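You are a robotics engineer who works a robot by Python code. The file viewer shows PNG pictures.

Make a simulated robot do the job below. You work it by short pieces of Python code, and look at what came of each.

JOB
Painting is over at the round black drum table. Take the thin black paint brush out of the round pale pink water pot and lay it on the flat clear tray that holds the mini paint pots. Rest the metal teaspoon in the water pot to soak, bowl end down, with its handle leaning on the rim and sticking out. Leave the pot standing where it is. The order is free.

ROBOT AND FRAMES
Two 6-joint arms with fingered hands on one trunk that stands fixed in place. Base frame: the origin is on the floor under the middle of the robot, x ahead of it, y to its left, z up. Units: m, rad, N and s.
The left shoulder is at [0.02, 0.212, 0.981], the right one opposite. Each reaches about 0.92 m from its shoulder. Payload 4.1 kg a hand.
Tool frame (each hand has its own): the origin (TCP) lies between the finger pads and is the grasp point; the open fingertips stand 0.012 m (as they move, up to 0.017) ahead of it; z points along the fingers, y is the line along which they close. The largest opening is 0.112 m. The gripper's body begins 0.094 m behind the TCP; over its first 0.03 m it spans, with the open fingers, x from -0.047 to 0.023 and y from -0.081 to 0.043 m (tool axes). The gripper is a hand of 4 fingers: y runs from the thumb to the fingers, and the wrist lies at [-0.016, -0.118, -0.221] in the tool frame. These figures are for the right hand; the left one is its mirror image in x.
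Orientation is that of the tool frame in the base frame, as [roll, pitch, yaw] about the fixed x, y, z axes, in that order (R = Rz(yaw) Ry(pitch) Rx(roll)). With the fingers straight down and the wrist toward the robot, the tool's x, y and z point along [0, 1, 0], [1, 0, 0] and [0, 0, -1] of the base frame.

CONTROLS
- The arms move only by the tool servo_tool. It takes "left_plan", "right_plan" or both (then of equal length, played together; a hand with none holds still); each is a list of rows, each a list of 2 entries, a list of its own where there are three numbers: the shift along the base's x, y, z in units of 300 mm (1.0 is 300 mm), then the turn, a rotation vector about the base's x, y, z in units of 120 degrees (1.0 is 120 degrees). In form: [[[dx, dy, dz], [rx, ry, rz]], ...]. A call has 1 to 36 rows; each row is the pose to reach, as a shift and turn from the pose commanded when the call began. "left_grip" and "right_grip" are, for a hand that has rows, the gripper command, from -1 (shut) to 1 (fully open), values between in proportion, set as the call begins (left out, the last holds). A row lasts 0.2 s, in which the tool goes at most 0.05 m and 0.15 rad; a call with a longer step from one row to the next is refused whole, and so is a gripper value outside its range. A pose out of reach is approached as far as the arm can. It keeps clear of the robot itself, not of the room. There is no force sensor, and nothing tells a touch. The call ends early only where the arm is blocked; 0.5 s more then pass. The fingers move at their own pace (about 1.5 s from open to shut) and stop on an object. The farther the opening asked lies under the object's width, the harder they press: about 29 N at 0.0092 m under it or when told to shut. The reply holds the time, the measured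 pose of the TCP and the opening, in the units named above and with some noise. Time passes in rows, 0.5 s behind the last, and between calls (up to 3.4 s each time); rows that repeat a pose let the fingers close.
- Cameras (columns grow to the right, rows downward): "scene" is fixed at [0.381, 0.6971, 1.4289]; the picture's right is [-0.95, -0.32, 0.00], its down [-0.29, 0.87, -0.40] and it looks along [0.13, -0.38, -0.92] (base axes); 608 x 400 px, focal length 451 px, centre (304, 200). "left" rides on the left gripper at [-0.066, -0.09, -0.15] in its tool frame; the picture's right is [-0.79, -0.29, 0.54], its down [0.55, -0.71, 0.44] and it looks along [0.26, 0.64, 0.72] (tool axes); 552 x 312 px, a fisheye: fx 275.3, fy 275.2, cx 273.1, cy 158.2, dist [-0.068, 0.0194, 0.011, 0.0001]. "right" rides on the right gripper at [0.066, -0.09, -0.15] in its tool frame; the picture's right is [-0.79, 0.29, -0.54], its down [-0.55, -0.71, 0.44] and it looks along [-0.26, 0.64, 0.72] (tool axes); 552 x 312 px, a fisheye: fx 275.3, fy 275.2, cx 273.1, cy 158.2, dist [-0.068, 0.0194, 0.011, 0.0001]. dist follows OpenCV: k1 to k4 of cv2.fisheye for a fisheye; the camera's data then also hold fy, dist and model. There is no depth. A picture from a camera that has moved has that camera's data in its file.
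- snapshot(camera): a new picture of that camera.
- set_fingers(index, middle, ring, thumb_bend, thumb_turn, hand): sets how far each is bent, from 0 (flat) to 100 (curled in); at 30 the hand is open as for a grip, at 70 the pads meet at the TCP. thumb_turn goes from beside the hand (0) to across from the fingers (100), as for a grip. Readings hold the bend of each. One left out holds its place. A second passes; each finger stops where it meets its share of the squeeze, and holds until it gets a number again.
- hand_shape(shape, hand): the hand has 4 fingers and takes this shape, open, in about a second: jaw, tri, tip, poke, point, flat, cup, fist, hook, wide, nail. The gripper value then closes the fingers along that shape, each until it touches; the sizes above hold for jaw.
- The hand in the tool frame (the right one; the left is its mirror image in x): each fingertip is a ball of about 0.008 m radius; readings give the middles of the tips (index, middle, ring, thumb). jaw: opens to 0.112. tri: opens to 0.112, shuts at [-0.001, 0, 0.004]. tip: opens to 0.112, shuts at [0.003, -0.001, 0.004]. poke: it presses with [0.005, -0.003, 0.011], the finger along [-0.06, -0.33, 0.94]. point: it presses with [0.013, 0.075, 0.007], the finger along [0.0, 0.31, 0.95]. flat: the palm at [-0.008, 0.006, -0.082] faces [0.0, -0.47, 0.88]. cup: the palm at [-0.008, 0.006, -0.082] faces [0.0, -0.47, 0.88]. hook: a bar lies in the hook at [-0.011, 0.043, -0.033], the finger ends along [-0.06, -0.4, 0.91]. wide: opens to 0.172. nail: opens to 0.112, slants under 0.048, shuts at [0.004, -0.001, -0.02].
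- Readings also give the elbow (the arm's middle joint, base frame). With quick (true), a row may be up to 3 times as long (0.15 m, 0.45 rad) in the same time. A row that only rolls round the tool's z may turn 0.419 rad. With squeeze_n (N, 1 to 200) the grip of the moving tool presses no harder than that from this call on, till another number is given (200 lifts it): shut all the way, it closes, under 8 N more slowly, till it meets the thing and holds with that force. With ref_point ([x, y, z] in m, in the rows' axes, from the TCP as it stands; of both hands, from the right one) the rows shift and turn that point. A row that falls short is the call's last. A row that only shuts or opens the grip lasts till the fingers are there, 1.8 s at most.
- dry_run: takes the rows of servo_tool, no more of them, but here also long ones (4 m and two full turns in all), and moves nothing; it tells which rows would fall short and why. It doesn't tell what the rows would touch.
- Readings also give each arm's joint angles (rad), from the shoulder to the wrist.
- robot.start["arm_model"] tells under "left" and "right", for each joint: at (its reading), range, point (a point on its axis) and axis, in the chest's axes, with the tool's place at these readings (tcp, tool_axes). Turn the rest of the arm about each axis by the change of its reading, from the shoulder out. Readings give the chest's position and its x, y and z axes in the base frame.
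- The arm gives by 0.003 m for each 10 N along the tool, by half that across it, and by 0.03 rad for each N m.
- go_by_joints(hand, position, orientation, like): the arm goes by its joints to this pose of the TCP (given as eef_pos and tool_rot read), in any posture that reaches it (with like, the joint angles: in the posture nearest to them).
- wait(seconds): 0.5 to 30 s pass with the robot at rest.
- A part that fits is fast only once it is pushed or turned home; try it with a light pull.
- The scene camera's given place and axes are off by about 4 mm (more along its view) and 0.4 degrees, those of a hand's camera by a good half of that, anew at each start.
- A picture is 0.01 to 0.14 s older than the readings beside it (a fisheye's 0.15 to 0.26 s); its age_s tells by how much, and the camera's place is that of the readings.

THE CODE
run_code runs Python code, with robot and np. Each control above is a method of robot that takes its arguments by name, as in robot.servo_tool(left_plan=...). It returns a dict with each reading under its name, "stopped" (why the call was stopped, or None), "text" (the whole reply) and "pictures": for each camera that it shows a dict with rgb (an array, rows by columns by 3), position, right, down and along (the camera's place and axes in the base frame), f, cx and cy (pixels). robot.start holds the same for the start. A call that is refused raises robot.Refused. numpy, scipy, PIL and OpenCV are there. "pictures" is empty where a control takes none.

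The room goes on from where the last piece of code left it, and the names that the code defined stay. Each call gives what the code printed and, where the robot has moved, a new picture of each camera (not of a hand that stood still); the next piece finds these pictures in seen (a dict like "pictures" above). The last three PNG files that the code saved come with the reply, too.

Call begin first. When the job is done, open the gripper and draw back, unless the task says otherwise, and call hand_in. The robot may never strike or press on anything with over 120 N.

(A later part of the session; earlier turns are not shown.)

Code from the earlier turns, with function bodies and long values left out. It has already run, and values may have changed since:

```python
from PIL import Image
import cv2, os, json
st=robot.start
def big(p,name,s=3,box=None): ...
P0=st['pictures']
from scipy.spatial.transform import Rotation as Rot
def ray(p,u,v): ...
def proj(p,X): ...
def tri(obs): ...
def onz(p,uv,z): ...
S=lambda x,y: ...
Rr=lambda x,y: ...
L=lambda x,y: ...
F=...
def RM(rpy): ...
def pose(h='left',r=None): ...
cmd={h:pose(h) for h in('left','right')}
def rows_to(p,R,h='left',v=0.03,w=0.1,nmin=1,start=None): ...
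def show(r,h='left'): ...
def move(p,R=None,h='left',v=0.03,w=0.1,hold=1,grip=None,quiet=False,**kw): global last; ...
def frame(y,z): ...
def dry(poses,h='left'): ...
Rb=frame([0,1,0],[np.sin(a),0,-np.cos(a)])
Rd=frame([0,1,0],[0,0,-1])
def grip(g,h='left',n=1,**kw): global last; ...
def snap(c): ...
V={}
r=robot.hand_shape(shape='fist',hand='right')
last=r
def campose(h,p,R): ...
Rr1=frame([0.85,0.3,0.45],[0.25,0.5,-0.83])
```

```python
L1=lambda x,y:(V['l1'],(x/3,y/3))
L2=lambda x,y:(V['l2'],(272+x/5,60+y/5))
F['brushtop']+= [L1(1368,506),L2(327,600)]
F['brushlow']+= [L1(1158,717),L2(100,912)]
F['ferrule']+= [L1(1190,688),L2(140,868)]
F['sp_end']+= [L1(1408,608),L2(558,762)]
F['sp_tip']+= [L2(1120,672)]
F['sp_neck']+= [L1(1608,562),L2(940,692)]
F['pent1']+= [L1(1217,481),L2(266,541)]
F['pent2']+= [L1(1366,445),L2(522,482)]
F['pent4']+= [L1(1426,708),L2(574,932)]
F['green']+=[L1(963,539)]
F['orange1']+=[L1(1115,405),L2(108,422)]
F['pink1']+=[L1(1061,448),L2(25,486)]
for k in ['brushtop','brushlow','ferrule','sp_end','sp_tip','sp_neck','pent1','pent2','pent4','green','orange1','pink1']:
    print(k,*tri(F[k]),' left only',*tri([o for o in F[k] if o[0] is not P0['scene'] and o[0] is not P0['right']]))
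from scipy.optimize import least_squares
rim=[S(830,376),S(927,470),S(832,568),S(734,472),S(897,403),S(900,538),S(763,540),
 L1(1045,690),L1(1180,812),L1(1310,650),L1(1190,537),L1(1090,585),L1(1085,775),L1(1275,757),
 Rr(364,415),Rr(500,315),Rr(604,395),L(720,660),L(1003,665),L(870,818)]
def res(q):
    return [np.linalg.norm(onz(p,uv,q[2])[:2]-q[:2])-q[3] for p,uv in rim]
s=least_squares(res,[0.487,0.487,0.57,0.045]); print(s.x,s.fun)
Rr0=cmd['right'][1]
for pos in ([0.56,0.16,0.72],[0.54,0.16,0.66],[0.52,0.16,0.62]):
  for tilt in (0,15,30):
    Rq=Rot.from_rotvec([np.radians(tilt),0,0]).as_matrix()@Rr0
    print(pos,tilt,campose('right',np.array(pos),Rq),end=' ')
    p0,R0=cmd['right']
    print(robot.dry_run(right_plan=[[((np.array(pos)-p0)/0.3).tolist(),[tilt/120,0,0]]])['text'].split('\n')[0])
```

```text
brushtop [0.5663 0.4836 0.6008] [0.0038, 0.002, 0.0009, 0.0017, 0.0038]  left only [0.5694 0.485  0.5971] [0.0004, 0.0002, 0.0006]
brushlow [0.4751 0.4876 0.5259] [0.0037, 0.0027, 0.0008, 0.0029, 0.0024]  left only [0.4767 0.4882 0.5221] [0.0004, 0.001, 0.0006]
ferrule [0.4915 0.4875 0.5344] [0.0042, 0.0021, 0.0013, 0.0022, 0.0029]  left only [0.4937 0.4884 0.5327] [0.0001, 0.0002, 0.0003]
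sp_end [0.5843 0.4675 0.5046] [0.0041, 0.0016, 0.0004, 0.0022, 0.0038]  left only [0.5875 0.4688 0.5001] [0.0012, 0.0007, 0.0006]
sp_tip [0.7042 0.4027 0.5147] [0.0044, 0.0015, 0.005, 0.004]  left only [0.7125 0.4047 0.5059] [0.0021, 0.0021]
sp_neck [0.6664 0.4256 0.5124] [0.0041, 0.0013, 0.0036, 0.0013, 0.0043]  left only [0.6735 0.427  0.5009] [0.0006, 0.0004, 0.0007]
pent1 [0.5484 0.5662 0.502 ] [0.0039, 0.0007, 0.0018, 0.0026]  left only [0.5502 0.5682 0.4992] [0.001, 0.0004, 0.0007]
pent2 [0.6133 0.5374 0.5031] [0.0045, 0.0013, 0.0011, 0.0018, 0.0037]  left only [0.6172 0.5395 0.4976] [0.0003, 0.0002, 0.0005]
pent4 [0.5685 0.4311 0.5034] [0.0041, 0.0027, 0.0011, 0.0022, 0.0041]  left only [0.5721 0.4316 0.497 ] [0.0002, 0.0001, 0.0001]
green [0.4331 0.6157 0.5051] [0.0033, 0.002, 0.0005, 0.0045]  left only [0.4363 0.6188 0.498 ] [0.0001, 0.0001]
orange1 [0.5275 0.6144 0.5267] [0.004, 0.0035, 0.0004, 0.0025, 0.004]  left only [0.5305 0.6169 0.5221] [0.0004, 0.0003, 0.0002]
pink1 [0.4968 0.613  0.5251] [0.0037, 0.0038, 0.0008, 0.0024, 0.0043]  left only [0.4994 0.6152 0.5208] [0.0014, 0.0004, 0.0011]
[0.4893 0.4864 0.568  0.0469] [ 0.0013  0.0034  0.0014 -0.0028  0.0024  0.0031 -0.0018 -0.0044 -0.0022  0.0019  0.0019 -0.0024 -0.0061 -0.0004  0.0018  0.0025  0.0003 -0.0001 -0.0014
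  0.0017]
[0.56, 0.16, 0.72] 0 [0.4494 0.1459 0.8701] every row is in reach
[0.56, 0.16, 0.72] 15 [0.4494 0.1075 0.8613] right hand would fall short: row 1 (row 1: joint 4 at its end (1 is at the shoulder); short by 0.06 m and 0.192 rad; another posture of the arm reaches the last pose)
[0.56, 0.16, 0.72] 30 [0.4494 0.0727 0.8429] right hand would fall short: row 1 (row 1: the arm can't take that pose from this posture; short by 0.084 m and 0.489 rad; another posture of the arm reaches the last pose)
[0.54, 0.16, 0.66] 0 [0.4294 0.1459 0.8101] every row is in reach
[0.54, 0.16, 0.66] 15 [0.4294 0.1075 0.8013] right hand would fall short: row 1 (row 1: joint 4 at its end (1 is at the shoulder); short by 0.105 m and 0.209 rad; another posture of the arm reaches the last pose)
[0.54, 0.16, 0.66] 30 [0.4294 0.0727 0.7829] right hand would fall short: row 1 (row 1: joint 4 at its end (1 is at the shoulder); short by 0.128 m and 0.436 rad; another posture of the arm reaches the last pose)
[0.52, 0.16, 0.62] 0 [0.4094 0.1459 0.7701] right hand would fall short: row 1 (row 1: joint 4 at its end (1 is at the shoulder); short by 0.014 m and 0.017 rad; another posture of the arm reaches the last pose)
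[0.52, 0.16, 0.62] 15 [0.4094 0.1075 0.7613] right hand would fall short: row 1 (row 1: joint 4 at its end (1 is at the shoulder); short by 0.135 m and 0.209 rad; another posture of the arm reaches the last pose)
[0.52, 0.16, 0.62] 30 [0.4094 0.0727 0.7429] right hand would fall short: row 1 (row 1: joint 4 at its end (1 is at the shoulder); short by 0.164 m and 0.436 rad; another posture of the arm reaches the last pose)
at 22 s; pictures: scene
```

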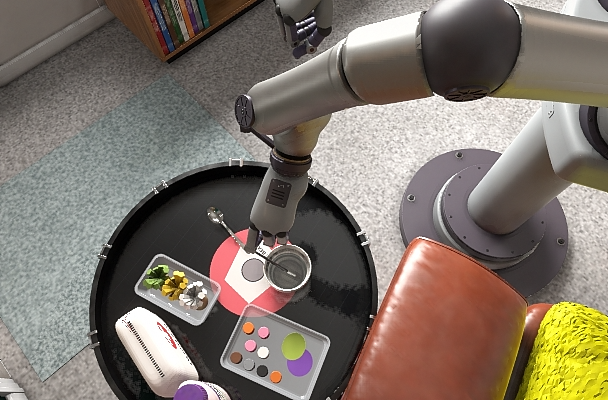

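```python
def virt(h,p,R):
    s=1 if h=='right' else -1
    c=dict(P0[h]); c['position']=campose(h,np.array(p),R)
    c['right']=R@np.array([-0.79,0.29*s,-0.54*s]); c['down']=R@np.array([-0.55*s,-0.71,0.44]); c['along']=R@np.array([-0.26*s,0.64,0.72])
    return c
p0,R0=cmd['right']
for pos in ([0.54,0.16,0.68],[0.50,0.2,0.68],[0.46,0.20,0.66],[0.58,0.2,0.72]):
  for yaw in (20,40):
   for tl in (0,-15):
    Rq=Rot.from_rotvec([0,0,np.radians(yaw)]).as_matrix()@Rot.from_rotvec([np.radians(tl),0,0]).as_matrix()@Rr0
    c=virt('right',pos,Rq)
    print(pos,yaw,tl,c['position'],proj(c,[[0.49,0.487,0.57],[0.63,0.44,0.5],[0.45,0.6,0.51]]).round().tolist(),end=' ')
    print(robot.dry_run(right_plan=[[((np.array(pos)-p0)/0.3).tolist(),(Rot.from_matrix(Rq@R0.T).as_rotvec()/np.radians(120)).tolist()]])['text'].split('\n')[0][:110])
```

```text
[0.54, 0.16, 0.68] 20 0 [0.4409 0.1089 0.8301] [[190.0, 28.0], [246.0, 96.0], [169.0, 14.0]] right hand would fall short: row 1 (row 1: the arm can't take that pose from this posture; short by 0.065 m an
[0.54, 0.16, 0.68] 20 -15 [0.4275 0.1458 0.8286] [[211.0, -21.0], [257.0, 56.0], [190.0, -41.0]] every row is in reach
[0.54, 0.16, 0.68] 40 0 [0.4644 0.0781 0.8301] [[252.0, 50.0], [289.0, 129.0], [236.0, 35.0]] every row is in reach
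[0.54, 0.16, 0.68] 40 -15 [0.4391 0.1082 0.8286] [[272.0, 11.0], [295.0, 96.0], [257.0, -10.0]] every row is in reach
[0.5, 0.2, 0.68] 20 0 [0.4009 0.1489 0.8301] [[211.0, 49.0], [266.0, 119.0], [184.0, 30.0]] right hand would fall short: row 1 (row 1: joint 4 at its end (1 is at the shoulder); short by 0.063 m and 0.1
[0.5, 0.2, 0.68] 20 -15 [0.3875 0.1858 0.8286] [[229.0, 6.0], [274.0, 83.0], [203.0, -22.0]] every row is in reach
[0.5, 0.2, 0.68] 40 0 [0.4244 0.1181 0.8301] [[266.0, 74.0], [303.0, 155.0], [247.0, 53.0]] right hand would fall short: row 1 (row 1: the arm can't take that pose from this posture; short by 0.095 m an
[0.5, 0.2, 0.68] 40 -15 [0.3991 0.1482 0.8286] [[282.0, 39.0], [304.0, 126.0], [265.0, 11.0]] right hand would fall short: row 1 (row 1: the arm can't take that pose from this posture; short by 0.01 m and
[0.46, 0.2, 0.66] 20 0 [0.3609 0.1489 0.8101] [[239.0, 48.0], [290.0, 118.0], [207.0, 28.0]] right hand would fall short: row 1 (row 1: joint 4 at its end (1 is at the shoulder); short by 0.094 m and 0.1
[0.46, 0.2, 0.66] 20 -15 [0.3475 0.1858 0.8086] [[260.0, 10.0], [298.0, 87.0], [227.0, -20.0]] every row is in reach
[0.46, 0.2, 0.66] 40 0 [0.3844 0.1181 0.8101] [[292.0, 79.0], [326.0, 160.0], [268.0, 57.0]] right hand would fall short: row 1 (row 1: the arm can't take that pose from this posture; short by 0.136 m an
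[0.46, 0.2, 0.66] 40 -15 [0.3591 0.1482 0.8086] [[308.0, 50.0], [327.0, 136.0], [286.0, 18.0]] every row is in reach
[0.58, 0.2, 0.72] 20 0 [0.4809 0.1489 0.8701] [[156.0, 54.0], [216.0, 120.0], [142.0, 35.0]] right hand would fall short: row 1 (row 1: the arm can't take that pose from this posture; short by 0.07 m and
[0.58, 0.2, 0.72] 20 -15 [0.4675 0.1858 0.8686] [[169.0, 2.0], [222.0, 77.0], [157.0, -23.0]] every row is in reach
[0.58, 0.2, 0.72] 40 0 [0.5044 0.1181 0.8701] [[214.0, 65.0], [255.0, 144.0], [207.0, 47.0]] right hand would fall short: row 1 (row 1: the arm can't take that pose from this posture; short by 0.077 m an
[0.58, 0.2, 0.72] 40 -15 [0.4791 0.1482 0.8686] [[230.0, 21.0], [258.0, 106.0], [224.0, -2.0]] every row is in reach
at 22 s; pictures: scene
```

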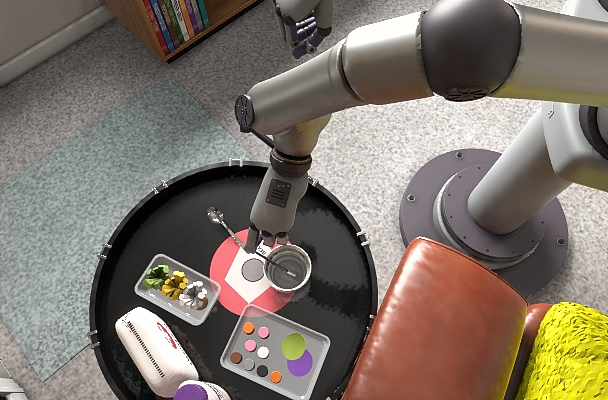

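```python
Rq=Rot.from_rotvec([0,0,np.radians(35)]).as_matrix()@Rr0
rows=rows_to([0.53,0.15,0.69],Rq,'right')
d=robot.dry_run(right_plan=rows); print(d['text'])
if 'every row' in d['text']:
    r=move([0.53,0.15,0.69],Rq,'right',hold=2)
r=move([0.50,0.485,0.66],Rb,hold=3)
V['l3']=snap('left'); V['r1']=snap('right')
big(V['l3'],'a.png',5,(252,0,552,312))
big(V['r1'],'b.png',6,(120,0,360,190))
```

```text
right hand would fall short: row 4 (row 4: the arm can't take that pose from this posture; short by 0.019 m and 0.087 rad; another posture of the arm reaches the last pose)
right fingertips at the last pose, as now bent (base frame): [[0.52, 0.133, 0.736], [0.536, 0.126, 0.735], [0.552, 0.122, 0.737], [0.512, 0.179, 0.712]]
t 24.4 stop None pos [0.4987, 0.4859, 0.6601] rot [3.14, 0.695, -3.139] w 0.0283
  err [-0.0013  0.0009  0.0001] 0.0049
at 24 s; pictures: scene, left, a.png, b.png
```

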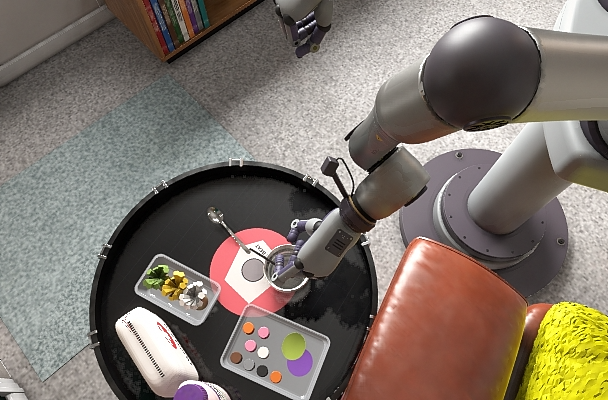

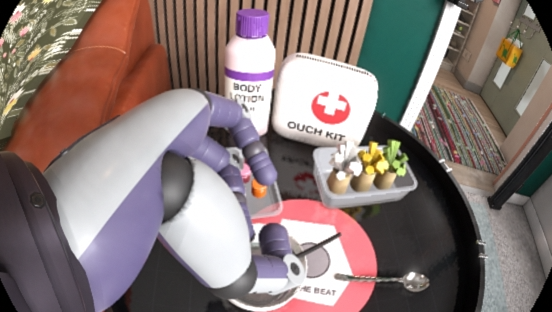

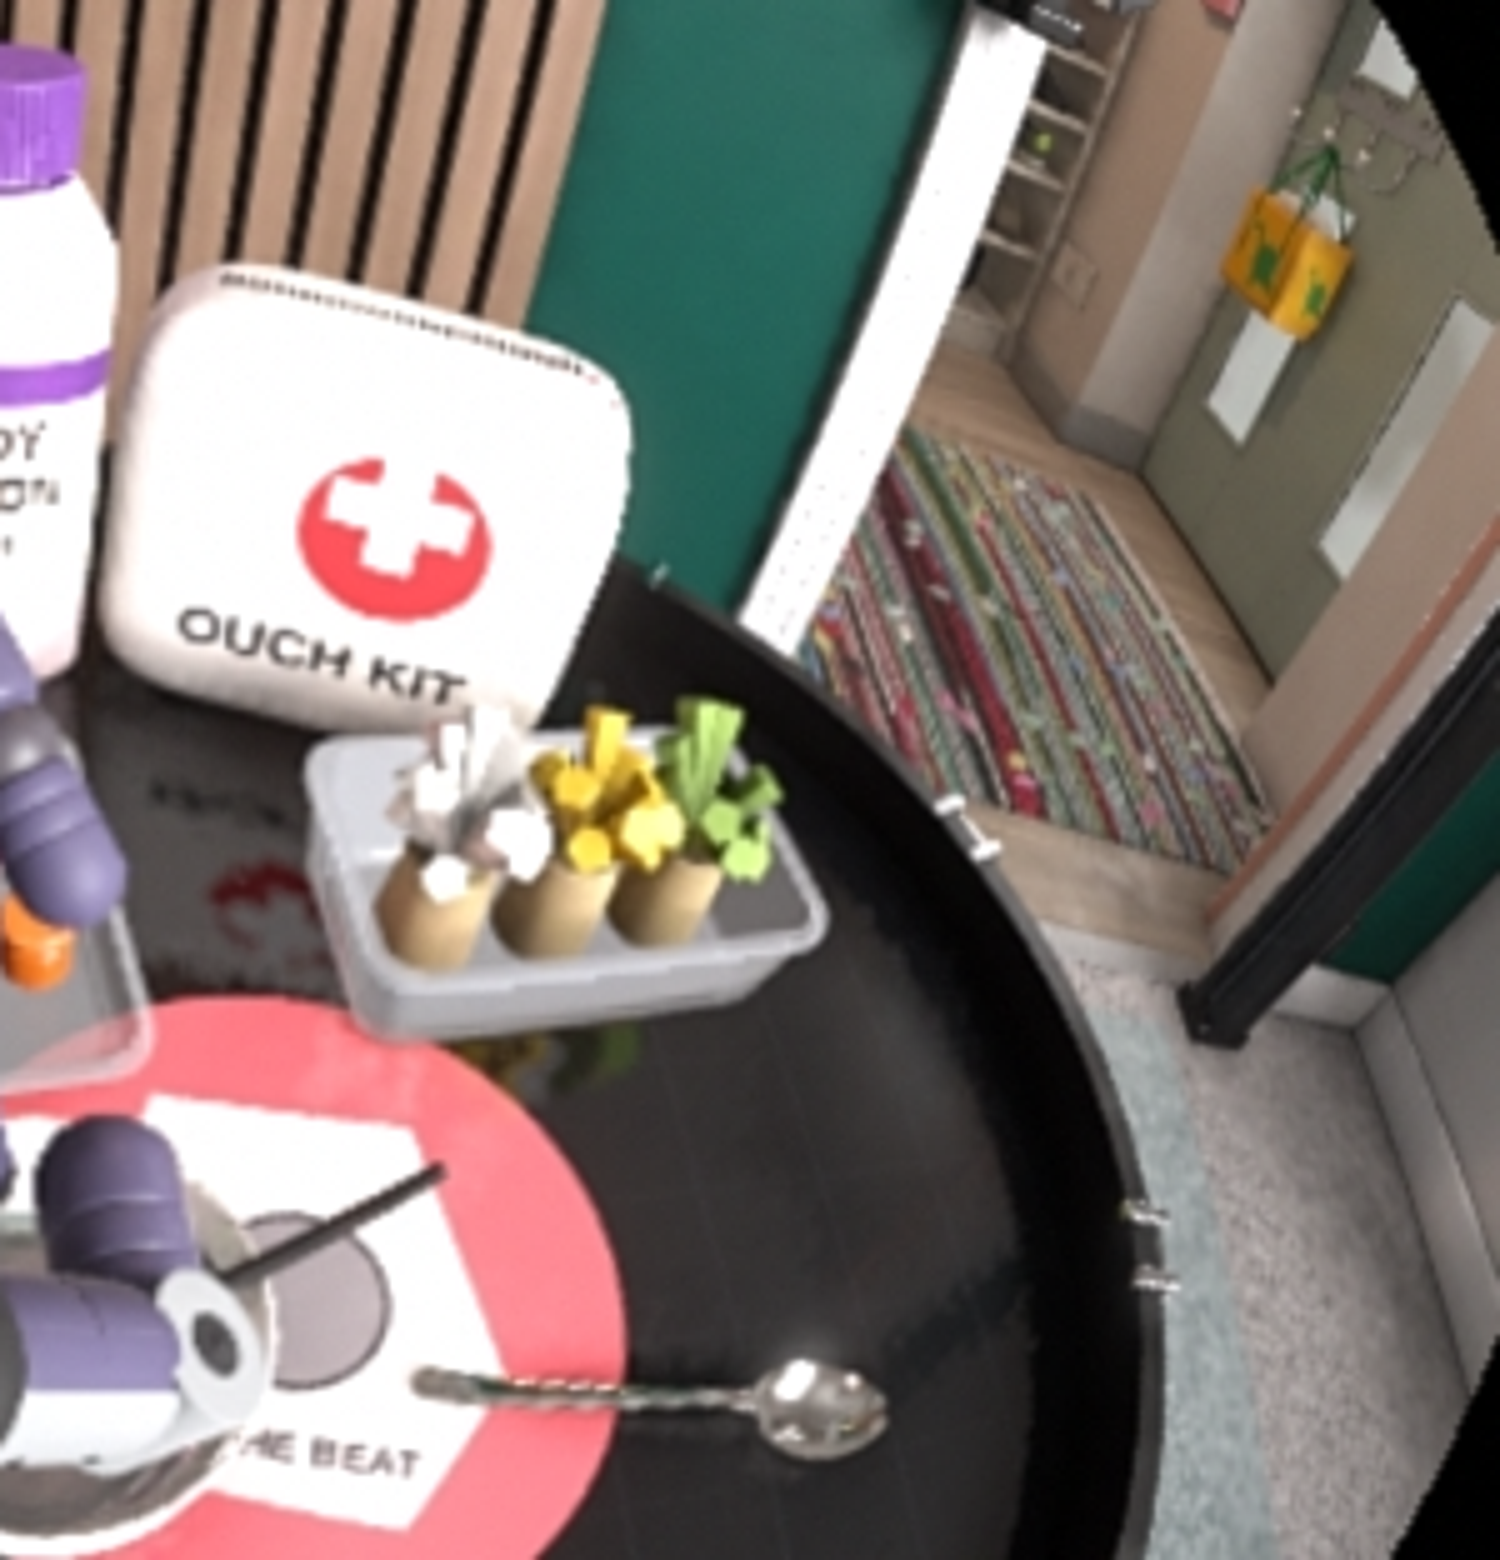

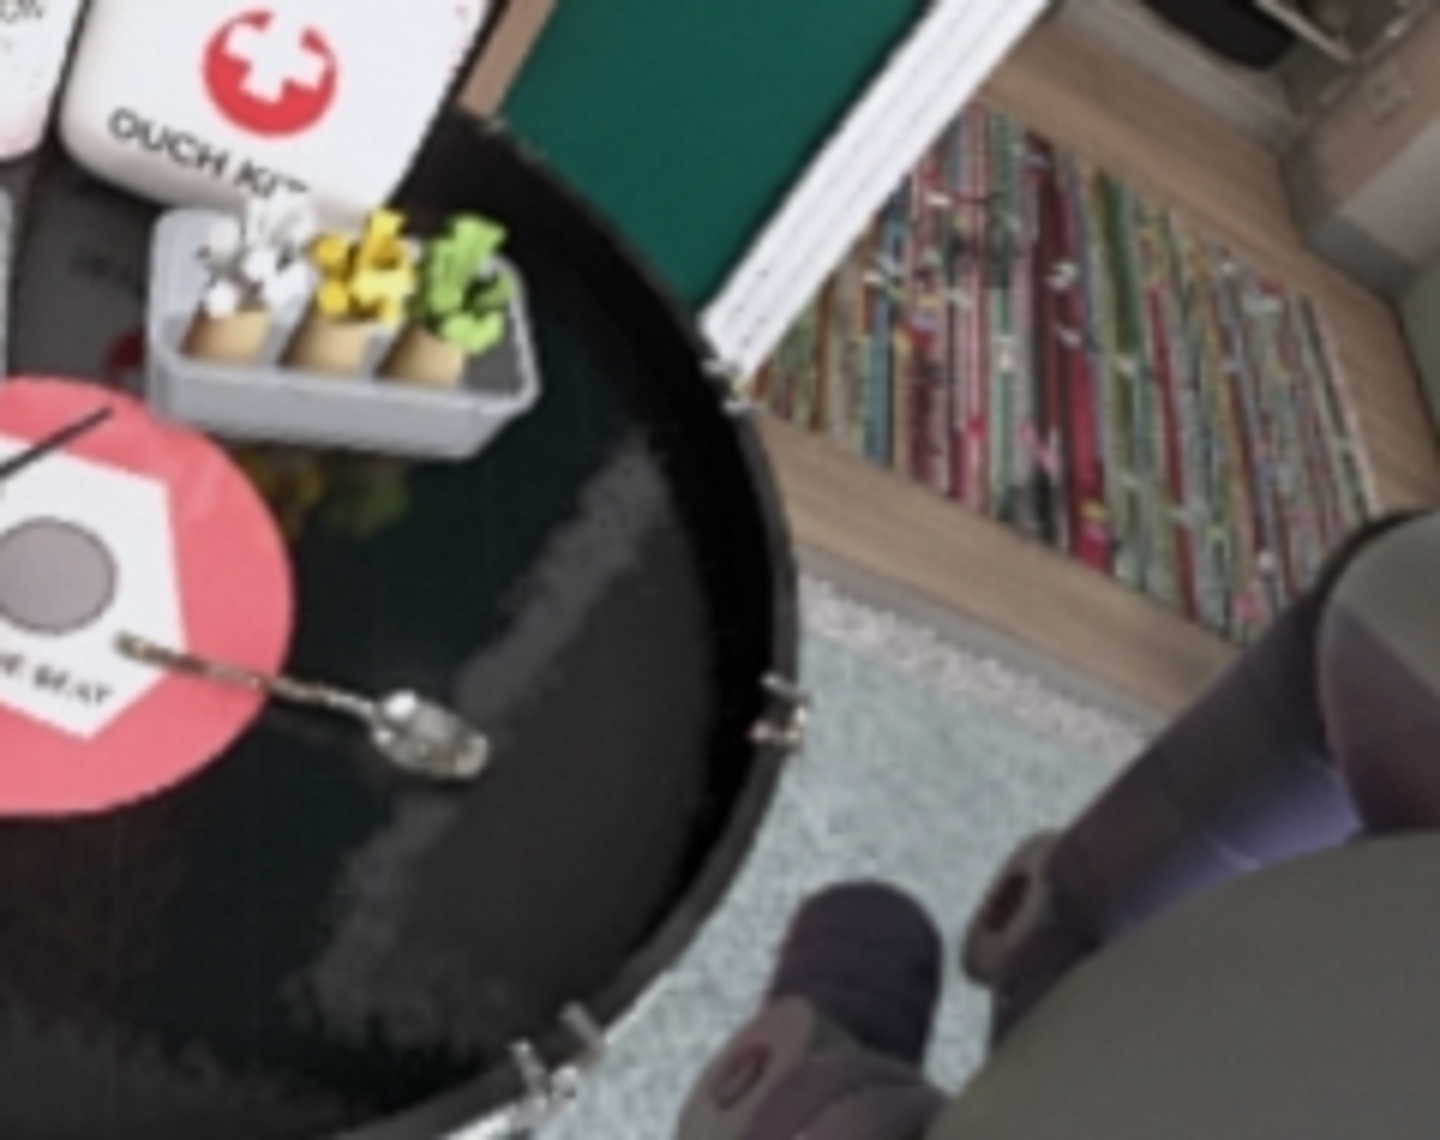

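```python
L3=lambda x,y:(V['l3'],(252+x/5,y/5))
F['brushtop']+=[L3(443,1170)]
F['sp_end']+=[L3(411,1381)]
F['sp_tip']+=[L3(888,1413)]
F['sp_neck']+=[L3(755,1402)]
F['pent1']+=[L3(151,1093)]
F['pent2']+=[L3(412,1126)]
F['pent4']+=[L3(409,1529)]
F['disc']=[S(692,479),Rr(641,480),L2(433,707),L1(1333,580)]
def camof(p):
    if p is P0['scene'] or p.get('model')!='fisheye': return 0
    return 1 if (p is P0['right'] or p.get('_h')=='right') else 2
def corr(p,e):
    B=np.column_stack([p['right'],p['down'],p['along']])
    q=dict(p); q['position']=p['position']+B@e[:3]
    B2=B@Rot.from_rotvec(e[3:]).as_matrix()
    q['right'],q['down'],q['along']=B2.T
    return q
keys=['brushtop','brushlow','ferrule','sp_end','sp_neck','pent1','pent2','pent4','green','orange1','pink1','disc','orange2','brown','purple']
X0=np.array([tri(F[k])[0] for k in keys])
tips=np.array(last['left_fingertips']); print(tips)
pl,Rl=pose('left')
for t in tips[[0,3]]: print((proj(V['l3'],pl+Rl@t)-[252,0])*5)
def res(q):
    E=q[:18].reshape(3,6); X=q[18:].reshape(-1,3); out=[]
    for k,x in zip(keys,X):
        for p,uv in F[k]:
            out+=list((proj(corr(p,E[camof(p)]),x)-uv)/0.6)
    out+=list(E[0]/np.array([.003,.003,.005,.005,.005,.005]))
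    for i in(1,2): out+=list(E[i]/np.array([.002,.002,.003,.003,.003,.003]))
    zs=[X[keys.index(k)][2] for k in('pent1','pent2','pent4','disc')]
    out+=list((np.array(zs)-np.mean(zs))/0.0003)
    return np.array(out)
s=least_squares(res,np.r_[np.zeros(18),X0.ravel()],loss='soft_l1')
E=s.x[:18].reshape(3,6); print(E); print(np.sqrt(np.mean(s.fun**2)))
for k,x in zip(keys,s.x[18:].reshape(-1,3)): print(k,x)
for t in tips[[0,3]]: print((proj(corr(V['l3'],E[2]),pl+Rl@t)-[252,0])*5)
```

```text
[[-0.009   0.0206 -0.0195]
 [ 0.0115 -0.0156 -0.0356]
 [ 0.0267 -0.0216 -0.0447]
 [ 0.0003 -0.0232 -0.0207]]
[ 45.2046 872.8601]
[  76.6144 1196.2274]
[[-0.0012  0.0005 -0.0005 -0.0014 -0.0057 -0.0018]
 [ 0.0011  0.0004  0.0022 -0.0011  0.0027 -0.0007]
 [-0.0018 -0.0002 -0.0006 -0.0009  0.0004 -0.003 ]]
0.5103133818025004
brushtop [0.5684 0.4856 0.5985]
brushlow [0.4764 0.4885 0.5244]
ferrule [0.4929 0.4887 0.5334]
sp_end [0.5869 0.4696 0.501 ]
sp_neck [0.6709 0.4269 0.5085]
pent1 [0.5495 0.5692 0.5001]
pent2 [0.6162 0.54   0.5   ]
pent4 [0.5713 0.4323 0.5   ]
green [0.4352 0.6186 0.5006]
orange1 [0.5293 0.617  0.5242]
pink1 [0.4983 0.6153 0.5229]
disc [0.5669 0.5002 0.5   ]
orange2 [0.4472 0.6831 0.5233]
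brown [0.5312 0.676  0.5227]
purple [0.4136 0.643  0.5009]
[ 58.537  872.5222]
[  90.7963 1194.8531]
at 24 s; pictures: none, as the robot has not moved
```

```python
def C(p): return corr(p,E[camof(p)])
def res2(q): return [np.linalg.norm(onz(C(p),uv,q[2])[:2]-q[:2])-q[3] for p,uv in rim]
s2=least_squares(res2,[0.487,0.487,0.57,0.045]); print(s2.x,s2.fun)
def ortho(p,z,x0,x1,y0,y1,res=0.00025,name=None,grid=0.02):
    xs=np.arange(x0,x1,res); ys=np.arange(y1,y0,-res)
    XX,YY=np.meshgrid(xs,ys); pts=np.stack([XX.ravel(),YY.ravel(),np.full(XX.size,z)],1)
    uv=(proj(p,pts)-0.5).reshape(*XX.shape,2).astype(np.float32)
    im=cv2.remap(p['rgb'],uv[...,0],uv[...,1],cv2.INTER_CUBIC).copy()
    ov=im.copy()
    for x in np.arange(np.ceil(x0/grid-1e-6)*grid,x1,grid):
        c=int(round((x-x0)/res)); cv2.line(ov,(c,0),(c,im.shape[0]),(0,255,255),1); cv2.putText(im,'%.2f'%x,(c+2,12),0,0.4,(0,255,0),1); cv2.putText(ov,'%.2f'%x,(c+2,12),0,0.4,(0,255,0),1)
    for y in np.arange(np.ceil(y0/grid-1e-6)*grid,y1,grid):
        c=int(round((y1-y)/res)); cv2.line(ov,(0,c),(im.shape[1],c),(0,255,255),1); cv2.putText(im,'%.2f'%y,(2,c-2),0,0.4,(0,255,0),1); cv2.putText(ov,'%.2f'%y,(2,c-2),0,0.4,(0,255,0),1)
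    im=cv2.addWeighted(im,0.65,ov,0.35,0)
    if name: Image.fromarray(im).save(name)
    return im
ortho(C(P0['scene']),0.514,0.34,0.60,0.54,0.74,name='a.png')
ortho(C(V['l1']),0.514,0.34,0.60,0.54,0.74,name='b.png')
ortho(C(V['l2']),0.503,0.54,0.74,0.38,0.52,res=0.0002,name='c.png');
print(tri([(C(p),uv) for p,uv in F['sp_tip']]))
```

```text
[0.492  0.4885 0.564  0.0474] [ 0.0013  0.0003  0.0007 -0.0001  0.0003  0.0006 -0.0004 -0.0008  0.     -0.0008 -0.0001 -0.0015 -0.0021 -0.0009  0.0006  0.0015  0.001  -0.0006 -0.0004
  0.0016]
(array([0.7097, 0.4043, 0.5098]), [0.002, 0.0019, 0.0043, 0.0014, 0.0007])
at 24 s; pictures: a.png, b.png, c.png
```

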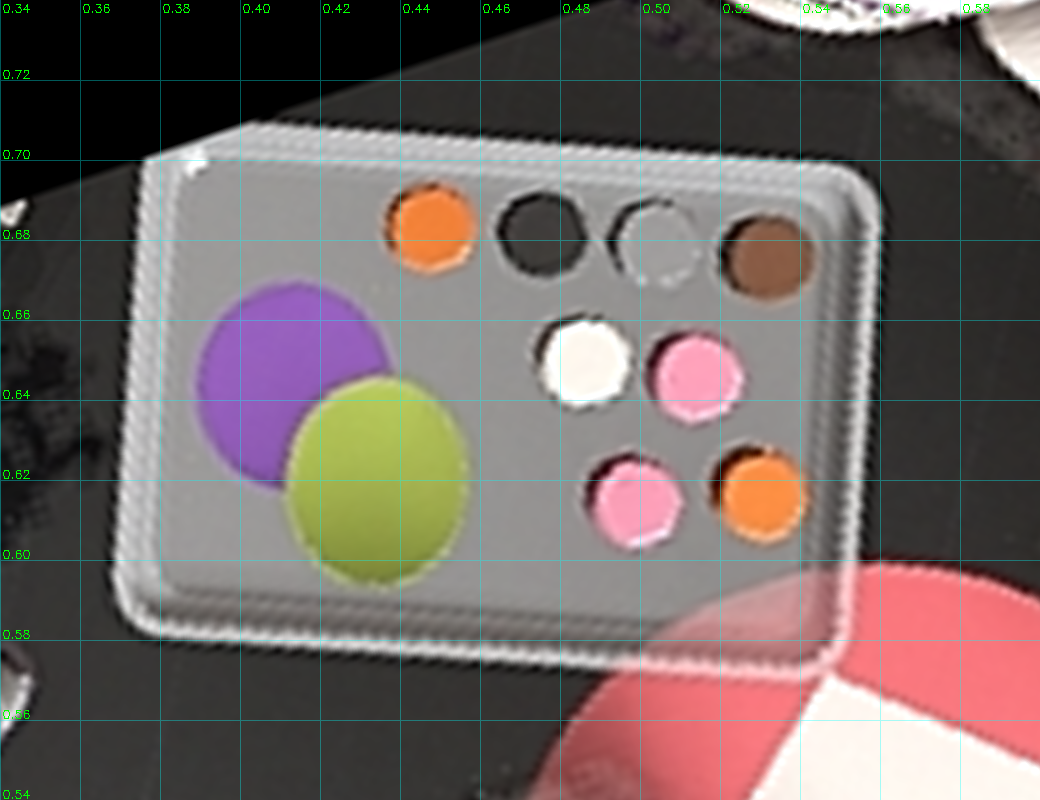

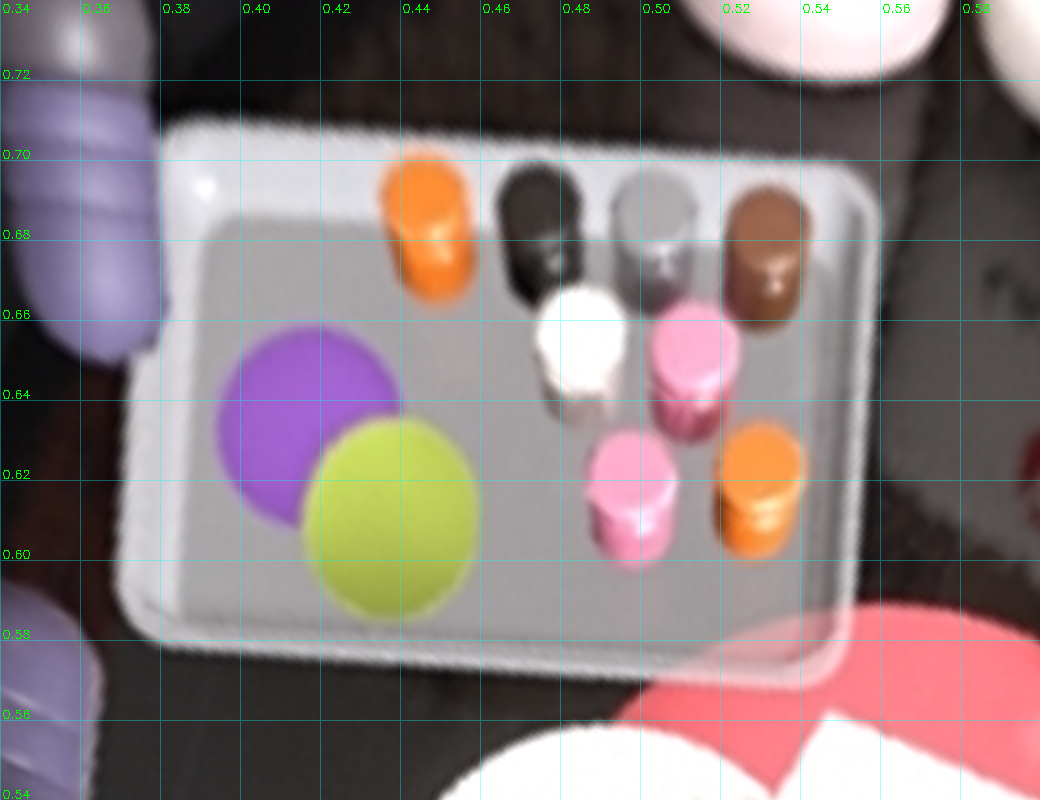

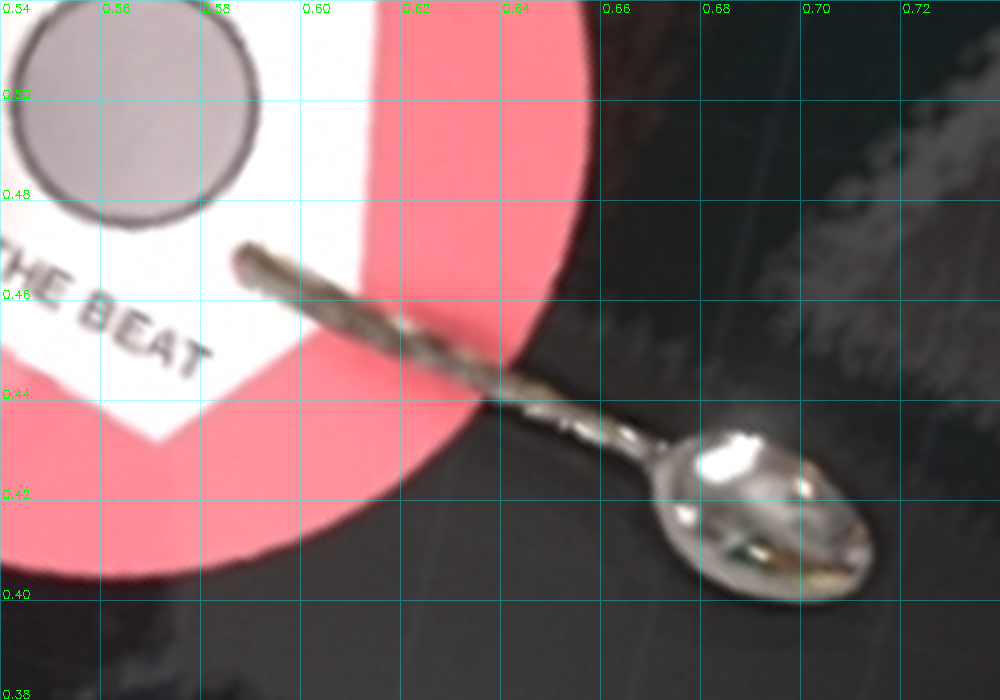

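```python
r=move([0.47,0.47,0.75],Rd)
r=robot.hand_shape(shape='tri',hand='left'); last=r
for g in(-0.9,-0.8,-0.5): grip(g)
def Rz(d): return Rot.from_rotvec([0,0,np.radians(d)]).as_matrix()
btop=np.array([0.5684,0.4856,0.5985]); bdir=np.array([0.4764,0.4885,0.5244])-btop; bdir/=np.linalg.norm(bdir); print(bdir)
yb=np.cross([0,0,1],bdir); yb/=np.linalg.norm(yb); xb=-bdir; Rg=np.column_stack([xb,yb,np.cross(xb,yb)]); print(Rg)
pg=btop+bdir*0.018
P=np.array([0.47,0.47,0.75])
seq=[(P,Rz(-a)@Rd) for a in (30,60,90,120,150,175)]
dry(seq+[(pg-Rg[:,2]*0.1,Rg),(pg,Rg)])
dry([([0.41,0.61,0.62],Rz(-6)@Rd),([0.41,0.61,0.51],Rz(-6)@Rd)])
```

```text
t 26.4 stop None pos [0.4711, 0.4716, 0.7492] rot [-3.139, -0.002, -3.137] w 0.0283
  err [ 0.0011  0.0016 -0.0008] 0.0056
-0.9 w 0.005 [68.0, 68.0, 94.0, 68.0, 100.0] [[-0.0075, 0.0103, 0.0056], [0.0111, 0.0102, 0.0047], [0.0275, -0.022, -0.0453], [0.0003, -0.013, 0.0036]]
-0.8 w 0.0093 [66.0, 66.0, 94.0, 66.0, 100.0] [[-0.007, 0.0125, 0.0054], [0.0112, 0.013, 0.0035], [0.0275, -0.022, -0.0453], [-0.0012, -0.0137, 0.0032]]
-0.5 w 0.0263 [60.0, 60.0, 94.0, 61.0, 100.0] [[-0.0086, 0.021, 0.0054], [0.011, 0.022, 0.004], [0.0275, -0.022, -0.0453], [-0.0004, -0.0218, 0.0022]]
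[-0.7786  0.0245 -0.6271]
[[ 0.7786 -0.0315  0.6268]
 [-0.0245 -0.9995 -0.0198]
 [ 0.6271  0.     -0.779 ]]
left hand would fall short: row 7, 8 (row 7: the arm can't take that pose from this posture; short by 0.062 m and 4.224 rad; another posture of the arm reaches the last pose)
left fingertips at the last pose, as now bent (base frame): [[0.552, 0.465, 0.578], [0.566, 0.465, 0.591], [0.548, 0.509, 0.64], [0.558, 0.509, 0.585]]
every row is in reach
left fingertips at the last pose, as now bent (base frame): [[0.421, 0.632, 0.505], [0.402, 0.634, 0.506], [0.382, 0.592, 0.556], [0.409, 0.589, 0.507]]
at 32 s; pictures: scene, left
```

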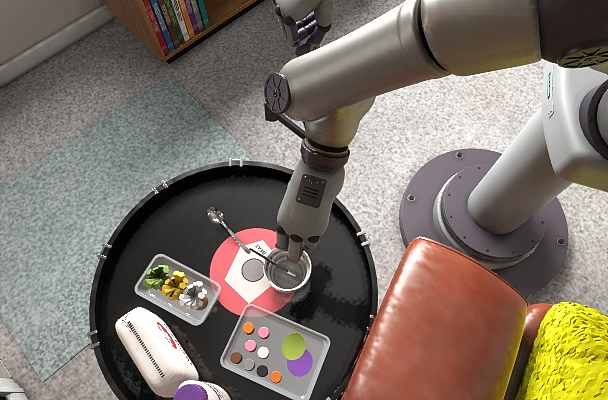

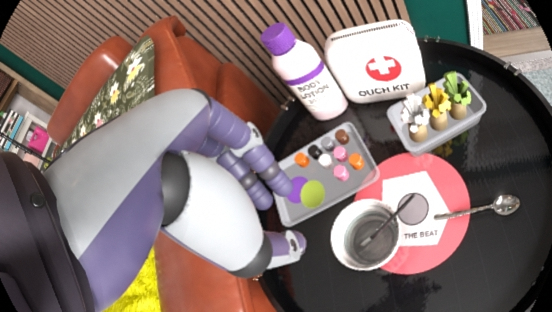

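```python
r=move(P,Rz(-95)@Rd,w=0.12)
print(r['left_joint angles'])
pa=pg-Rg[:,2]*0.12
rows=rows_to(pa,Rg)
d=robot.dry_run(left_plan=rows); print(d['text'])
dry([(pa,Rg),(pg,Rg),(pg+[0,0,0.12],Rg)])
```

```text
t 35.4 stop None pos [0.4711, 0.4699, 0.7507] rot [3.141, -0.001, 1.485] w 0.0263
  err [ 0.0011 -0.0001  0.0007] 0.0019
[0.586, 0.579, 0.0, 1.756, 0.864, 0.188, -1.593]
left hand would fall short: row 15, 16, 17 (row 15: joint 6 at its end (1 is at the shoulder); short by 0.005 m and 0.105 rad; another posture of the arm reaches the last pose)
left fingertips at the last pose, as now bent (base frame): [[0.476, 0.467, 0.672], [0.49, 0.467, 0.684], [0.473, 0.511, 0.733], [0.483, 0.511, 0.678]]
left hand would fall short: row 1, 2, 3 (row 1: joint 6 at its end (1 is at the shoulder); short by 0.013 m and 0.297 rad; another posture of the arm reaches the last pose)
left fingertips at the last pose, as now bent (base frame): [[0.552, 0.465, 0.698], [0.566, 0.465, 0.711], [0.548, 0.509, 0.76], [0.558, 0.509, 0.705]]
at 35 s; pictures: scene, left
```

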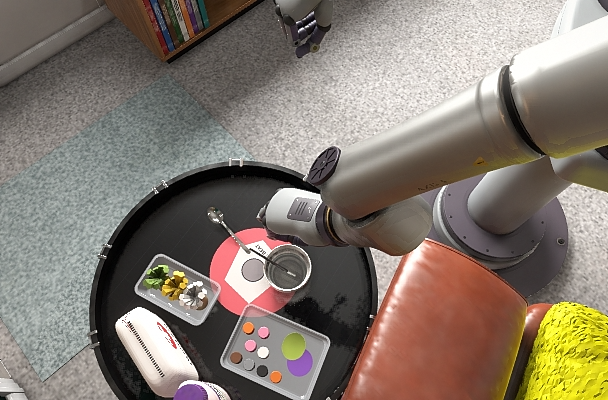

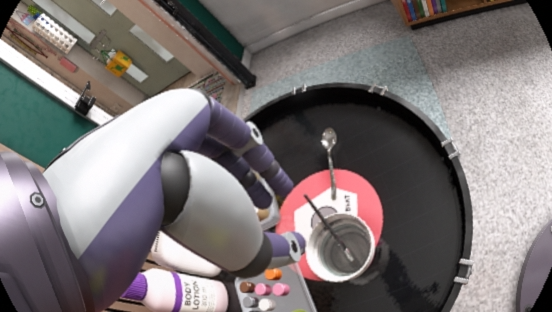

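```python
AM=st['arm_model']; chest=np.array(st['chest position'])
def fk(q,h='left',pts=False):
    m=AM[h]; R=np.eye(3); t=np.zeros(3); J=[]
    for i in range(7):
        ax=np.array(m['axis'][i]); pt=np.array(m['point'][i]); J.append(R@pt+t+chest)
        if np.linalg.norm(ax)<0.5: continue
        Ri=Rot.from_rotvec(ax/np.linalg.norm(ax)*(q[i]-m['at'][i])).as_matrix()
        t=t+R@(pt-Ri@pt); R=R@Ri
    p=R@np.array(m['tcp'])+t+chest; Rt=R@np.array(m['tool_axes']).T
    return (p,Rt,np.array(J)) if pts else (p,Rt)
print(fk(last['left_joint angles']),pose())
idx=[0,1,3,4,5,6]
def ik(p,R,q0,h='left'):
    def f(x):
        q=np.zeros(7);q[idx]=x; pp,RR=fk(q,h)
        return np.r_[(pp-p)*3,Rot.from_matrix(RR@R.T).as_rotvec()]
    s=least_squares(f,np.array(q0)[idx]); q=np.zeros(7); q[idx]=s.x
    return q,s.cost
def track(poses,q0=None,h='left',n=8,start=None):
    q=np.array(q0 if q0 is not None else last[h+'_joint angles']); p0,R0=start or fk(q,h); out=[]
    for p,R in poses:
        rv=Rot.from_matrix(R@R0.T).as_rotvec()
        for i in range(1,n+1):
            q,c=ik(p0+(np.array(p)-p0)*i/n,Rot.from_rotvec(rv*i/n).as_matrix()@R0,q,h)
        out.append((q.round(2),round(c,6))); p0,R0=np.array(p),R
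    return out
for roll in(-40,-30,-20,-10,0,10,20,30,40):
    Rr_=Rg@Rot.from_rotvec([np.radians(roll),0,0]).as_matrix()
    print(roll,Rr_[:,2],track([(pg-Rr_[:,2]*0.1,Rr_),(pg,Rr_)]))
```

```text
(array([0.472 , 0.4711, 0.7495]), array([[ 0.0848,  0.9964, -0.0001],
       [ 0.9964, -0.0848,  0.0018],
       [ 0.0019, -0.0002, -1.    ]])) (array([0.4711, 0.4699, 0.7507]), array([[ 0.0857,  0.9963,  0.0007],
       [ 0.9963, -0.0857,  0.0009],
       [ 0.001 ,  0.0006, -1.    ]]))
-40 [ 0.4599 -0.6576 -0.5967] [(array([ 0.9 ,  1.5 ,  0.  ,  0.06,  0.87,  2.07, -2.78]), np.float64(0.040279)), (array([ 0.82,  1.61,  0.  ,  0.06,  0.86,  1.92, -2.81]), np.float64(0.041368))]
-30 [ 0.527  -0.5169 -0.6746] [(array([ 0.89,  1.48,  0.  ,  0.07,  0.82,  1.98, -2.79]), np.float64(0.010407)), (array([ 0.81,  1.6 ,  0.  ,  0.07,  0.81,  1.81, -2.82]), np.float64(0.017402))]
-20 [ 0.5782 -0.3604 -0.732 ] [(array([ 0.87,  1.47,  0.  ,  0.07,  0.77,  1.89, -2.78]), np.float64(1.2e-05)), (array([ 0.79,  1.59,  0.  ,  0.07,  0.76,  1.7 , -2.81]), np.float64(0.003606))]
-10 [ 0.6118 -0.193  -0.7671] [(array([ 0.84,  1.1 ,  0.  ,  0.92,  0.72,  1.35, -3.08]), np.float64(0.0)), (array([ 0.77,  1.45,  0.  ,  0.37,  0.72,  1.45, -2.91]), np.float64(0.0))]
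0 [ 0.6268 -0.0198 -0.779 ] [(array([ 0.8 ,  0.95,  0.  ,  1.26,  0.79,  1.  , -3.2 ]), np.float64(0.0)), (array([ 0.75,  1.24,  0.  ,  0.85,  0.75,  1.06, -3.07]), np.float64(0.0))]
10 [ 0.6227  0.1541 -0.7671] [(array([ 0.74,  0.86,  0.  ,  1.5 ,  0.94,  0.7 , -3.34]), np.float64(0.0)), (array([ 0.72,  1.14,  0.  ,  1.11,  0.84,  0.76, -3.18]), np.float64(0.0))]
20 [ 0.5997  0.3233 -0.732 ] [(array([ 0.7 ,  0.83,  0.  ,  1.67,  1.23,  0.45, -3.61]), np.float64(0.0)), (array([ 0.68,  1.08,  0.  ,  1.28,  1.  ,  0.49, -3.34]), np.float64(0.0))]
30 [ 0.5586  0.4826 -0.6746] [(array([ 0.7 ,  0.84,  0.  ,  1.81,  1.97,  0.33, -4.35]), np.float64(0.0)), (array([ 0.66,  1.06,  0.  ,  1.39,  1.37,  0.28, -3.7 ]), np.float64(0.0))]
40 [ 0.5004  0.6273 -0.5967] [(array([ 0.68,  0.9 ,  0.  ,  2.03,  2.83,  0.56, -5.2 ]), np.float64(0.0)), (array([ 0.72,  1.07,  0.  ,  1.56,  2.46,  0.31, -4.84]), np.float64(0.0))]
at 35 s; pictures: none, as the robot has not moved
```

```python
Rn=Rg@Rz(180)
print('natural grasp',track([(P,Rd),(pg-Rn[:,2]*0.1,Rn),(pg,Rn)]))
for roll in (-10,0,10,20,30):
    Rt=Rz(-186)@Rd@Rot.from_rotvec([np.radians(roll),0,0]).as_matrix()
    o=track([([0.42,0.55,0.68],Rz(-140)@Rd),([0.405,0.61,0.6],Rt),([0.405,0.61,0.512],Rt)])
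    print('rev place',roll,Rt[:,2],o[1:])
for roll in (0,10,20):
    Rr_=Rg@Rot.from_rotvec([np.radians(roll),0,0]).as_matrix()
    for pp in (pg-Rr_[:,2]*0.1,pg):
        q,c=ik(pp,Rr_,[0.75,1.1,0,1.0,-2.39,-1.06,0.07]); print('flip',roll,q.round(2),c); 
    print(fk(q,pts=True)[2])
print('nat place',track([([0.42,0.55,0.68],Rz(-50)@Rd),([0.405,0.61,0.6],Rz(-6)@Rd),([0.405,0.61,0.512],Rz(-6)@Rd)]))
big(P0['scene'],'a.png',4,(320,200,608,400)); big(V['l1'],'b.png',3)
```

```text
natural grasp [(array([ 0.33,  0.72,  0.  ,  1.64,  1.8 , -0.95, -0.96]), np.float64(0.0)), (array([ 0.44,  0.94,  0.  ,  2.02,  0.58, -1.03,  0.58]), np.float64(0.0)), (array([ 0.43,  1.18,  0.  ,  1.66,  0.64, -0.93,  0.49]), np.float64(0.0))]
rev place -10 [-0.0182 -0.1727 -0.9848] [(array([ 0.85,  1.44,  0.  ,  0.17,  0.24,  1.85, -2.49]), np.float64(0.009246)), (array([ 0.88,  1.55,  0.  ,  0.18,  0.22,  1.7 , -2.55]), np.float64(0.02003))]
rev place 0 [ 0.  0. -1.] [(array([ 0.82,  1.43,  0.  ,  0.19,  0.15,  1.75, -2.48]), np.float64(0.001074)), (array([ 0.85,  1.55,  0.  ,  0.2 ,  0.14,  1.59, -2.53]), np.float64(0.0058))]
rev place 10 [ 0.0182  0.1727 -0.9848] [(array([ 0.78,  1.22,  0.  ,  0.69,  0.05,  1.35, -2.46]), np.float64(0.0)), (array([ 0.81,  1.55,  0.  ,  0.22,  0.05,  1.48, -2.49]), np.float64(0.000139))]
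rev place 20 [ 0.0358  0.3401 -0.9397] [(array([ 0.74,  1.08,  0.  ,  1.07, -0.07,  0.98, -2.37]), np.float64(0.0)), (array([ 0.77,  1.3 ,  0.  ,  0.85, -0.07,  0.97, -2.4 ]), np.float64(0.0))]
rev place 30 [ 0.0523  0.4973 -0.866 ] [(array([ 0.69,  1.  ,  0.  ,  1.36, -0.3 ,  0.67, -2.14]), np.float64(0.0)), (array([ 0.73,  1.21,  0.  ,  1.2 , -0.31,  0.62, -2.16]), np.float64(0.0))]
flip 0 [ 0.95  0.91  0.    1.64 -2.21 -0.86 -0.46] 5.5170582189236624e-27
flip 0 [ 0.89  1.2   0.    1.25 -2.25 -0.89 -0.33] 1.5818376663407647e-30
[[0.0207 0.1565 0.8286]
 [0.0207 0.2118 0.98  ]
 [0.0863 0.3016 0.9904]
 [0.2476 0.5091 0.9791]
 [0.3014 0.5554 0.913 ]
 [0.4323 0.6081 0.77  ]
 [0.4659 0.565  0.7265]]
flip 10 [ 0.85  0.82  0.    1.93 -1.78 -0.59 -0.83] 1.7704491138449325e-29
flip 10 [ 0.83  1.1   0.    1.54 -1.93 -0.61 -0.63] 6.172892426240826e-22
[[0.0207 0.1565 0.8286]
 [0.0207 0.2118 0.98  ]
 [0.0879 0.298  1.0028]
 [0.256  0.4995 1.0214]
 [0.3069 0.5306 0.9449]
 [0.4203 0.5682 0.7833]
 [0.4583 0.5353 0.7348]]
flip 20 [ 0.68  0.79  0.    2.1  -1.07 -0.47 -1.37] 1.117211931523821e-24
flip 20 [ 0.71  1.04  0.    1.73 -1.33 -0.44 -1.12] 2.5081659822452037e-28
[[0.0207 0.1565 0.8286]
 [0.0207 0.2118 0.98  ]
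 [0.0934 0.2905 1.0114]
 [0.2771 0.4747 1.0509]
 [0.3273 0.4914 0.9697]
 [0.4127 0.5259 0.791 ]
 [0.454  0.5041 0.739 ]]
nat place [(array([ 0.92,  0.69,  0.  ,  2.06,  3.19,  0.51, -3.5 ]), np.float64(0.0)), (array([ 0.82,  0.93,  0.  ,  1.94,  3.97,  0.79, -3.43]), np.float64(0.0)), (array([ 0.87,  1.15,  0.  ,  1.76,  3.89,  0.81, -3.37]), np.float64(0.0))]
at 35 s; pictures: a.png, b.png
```

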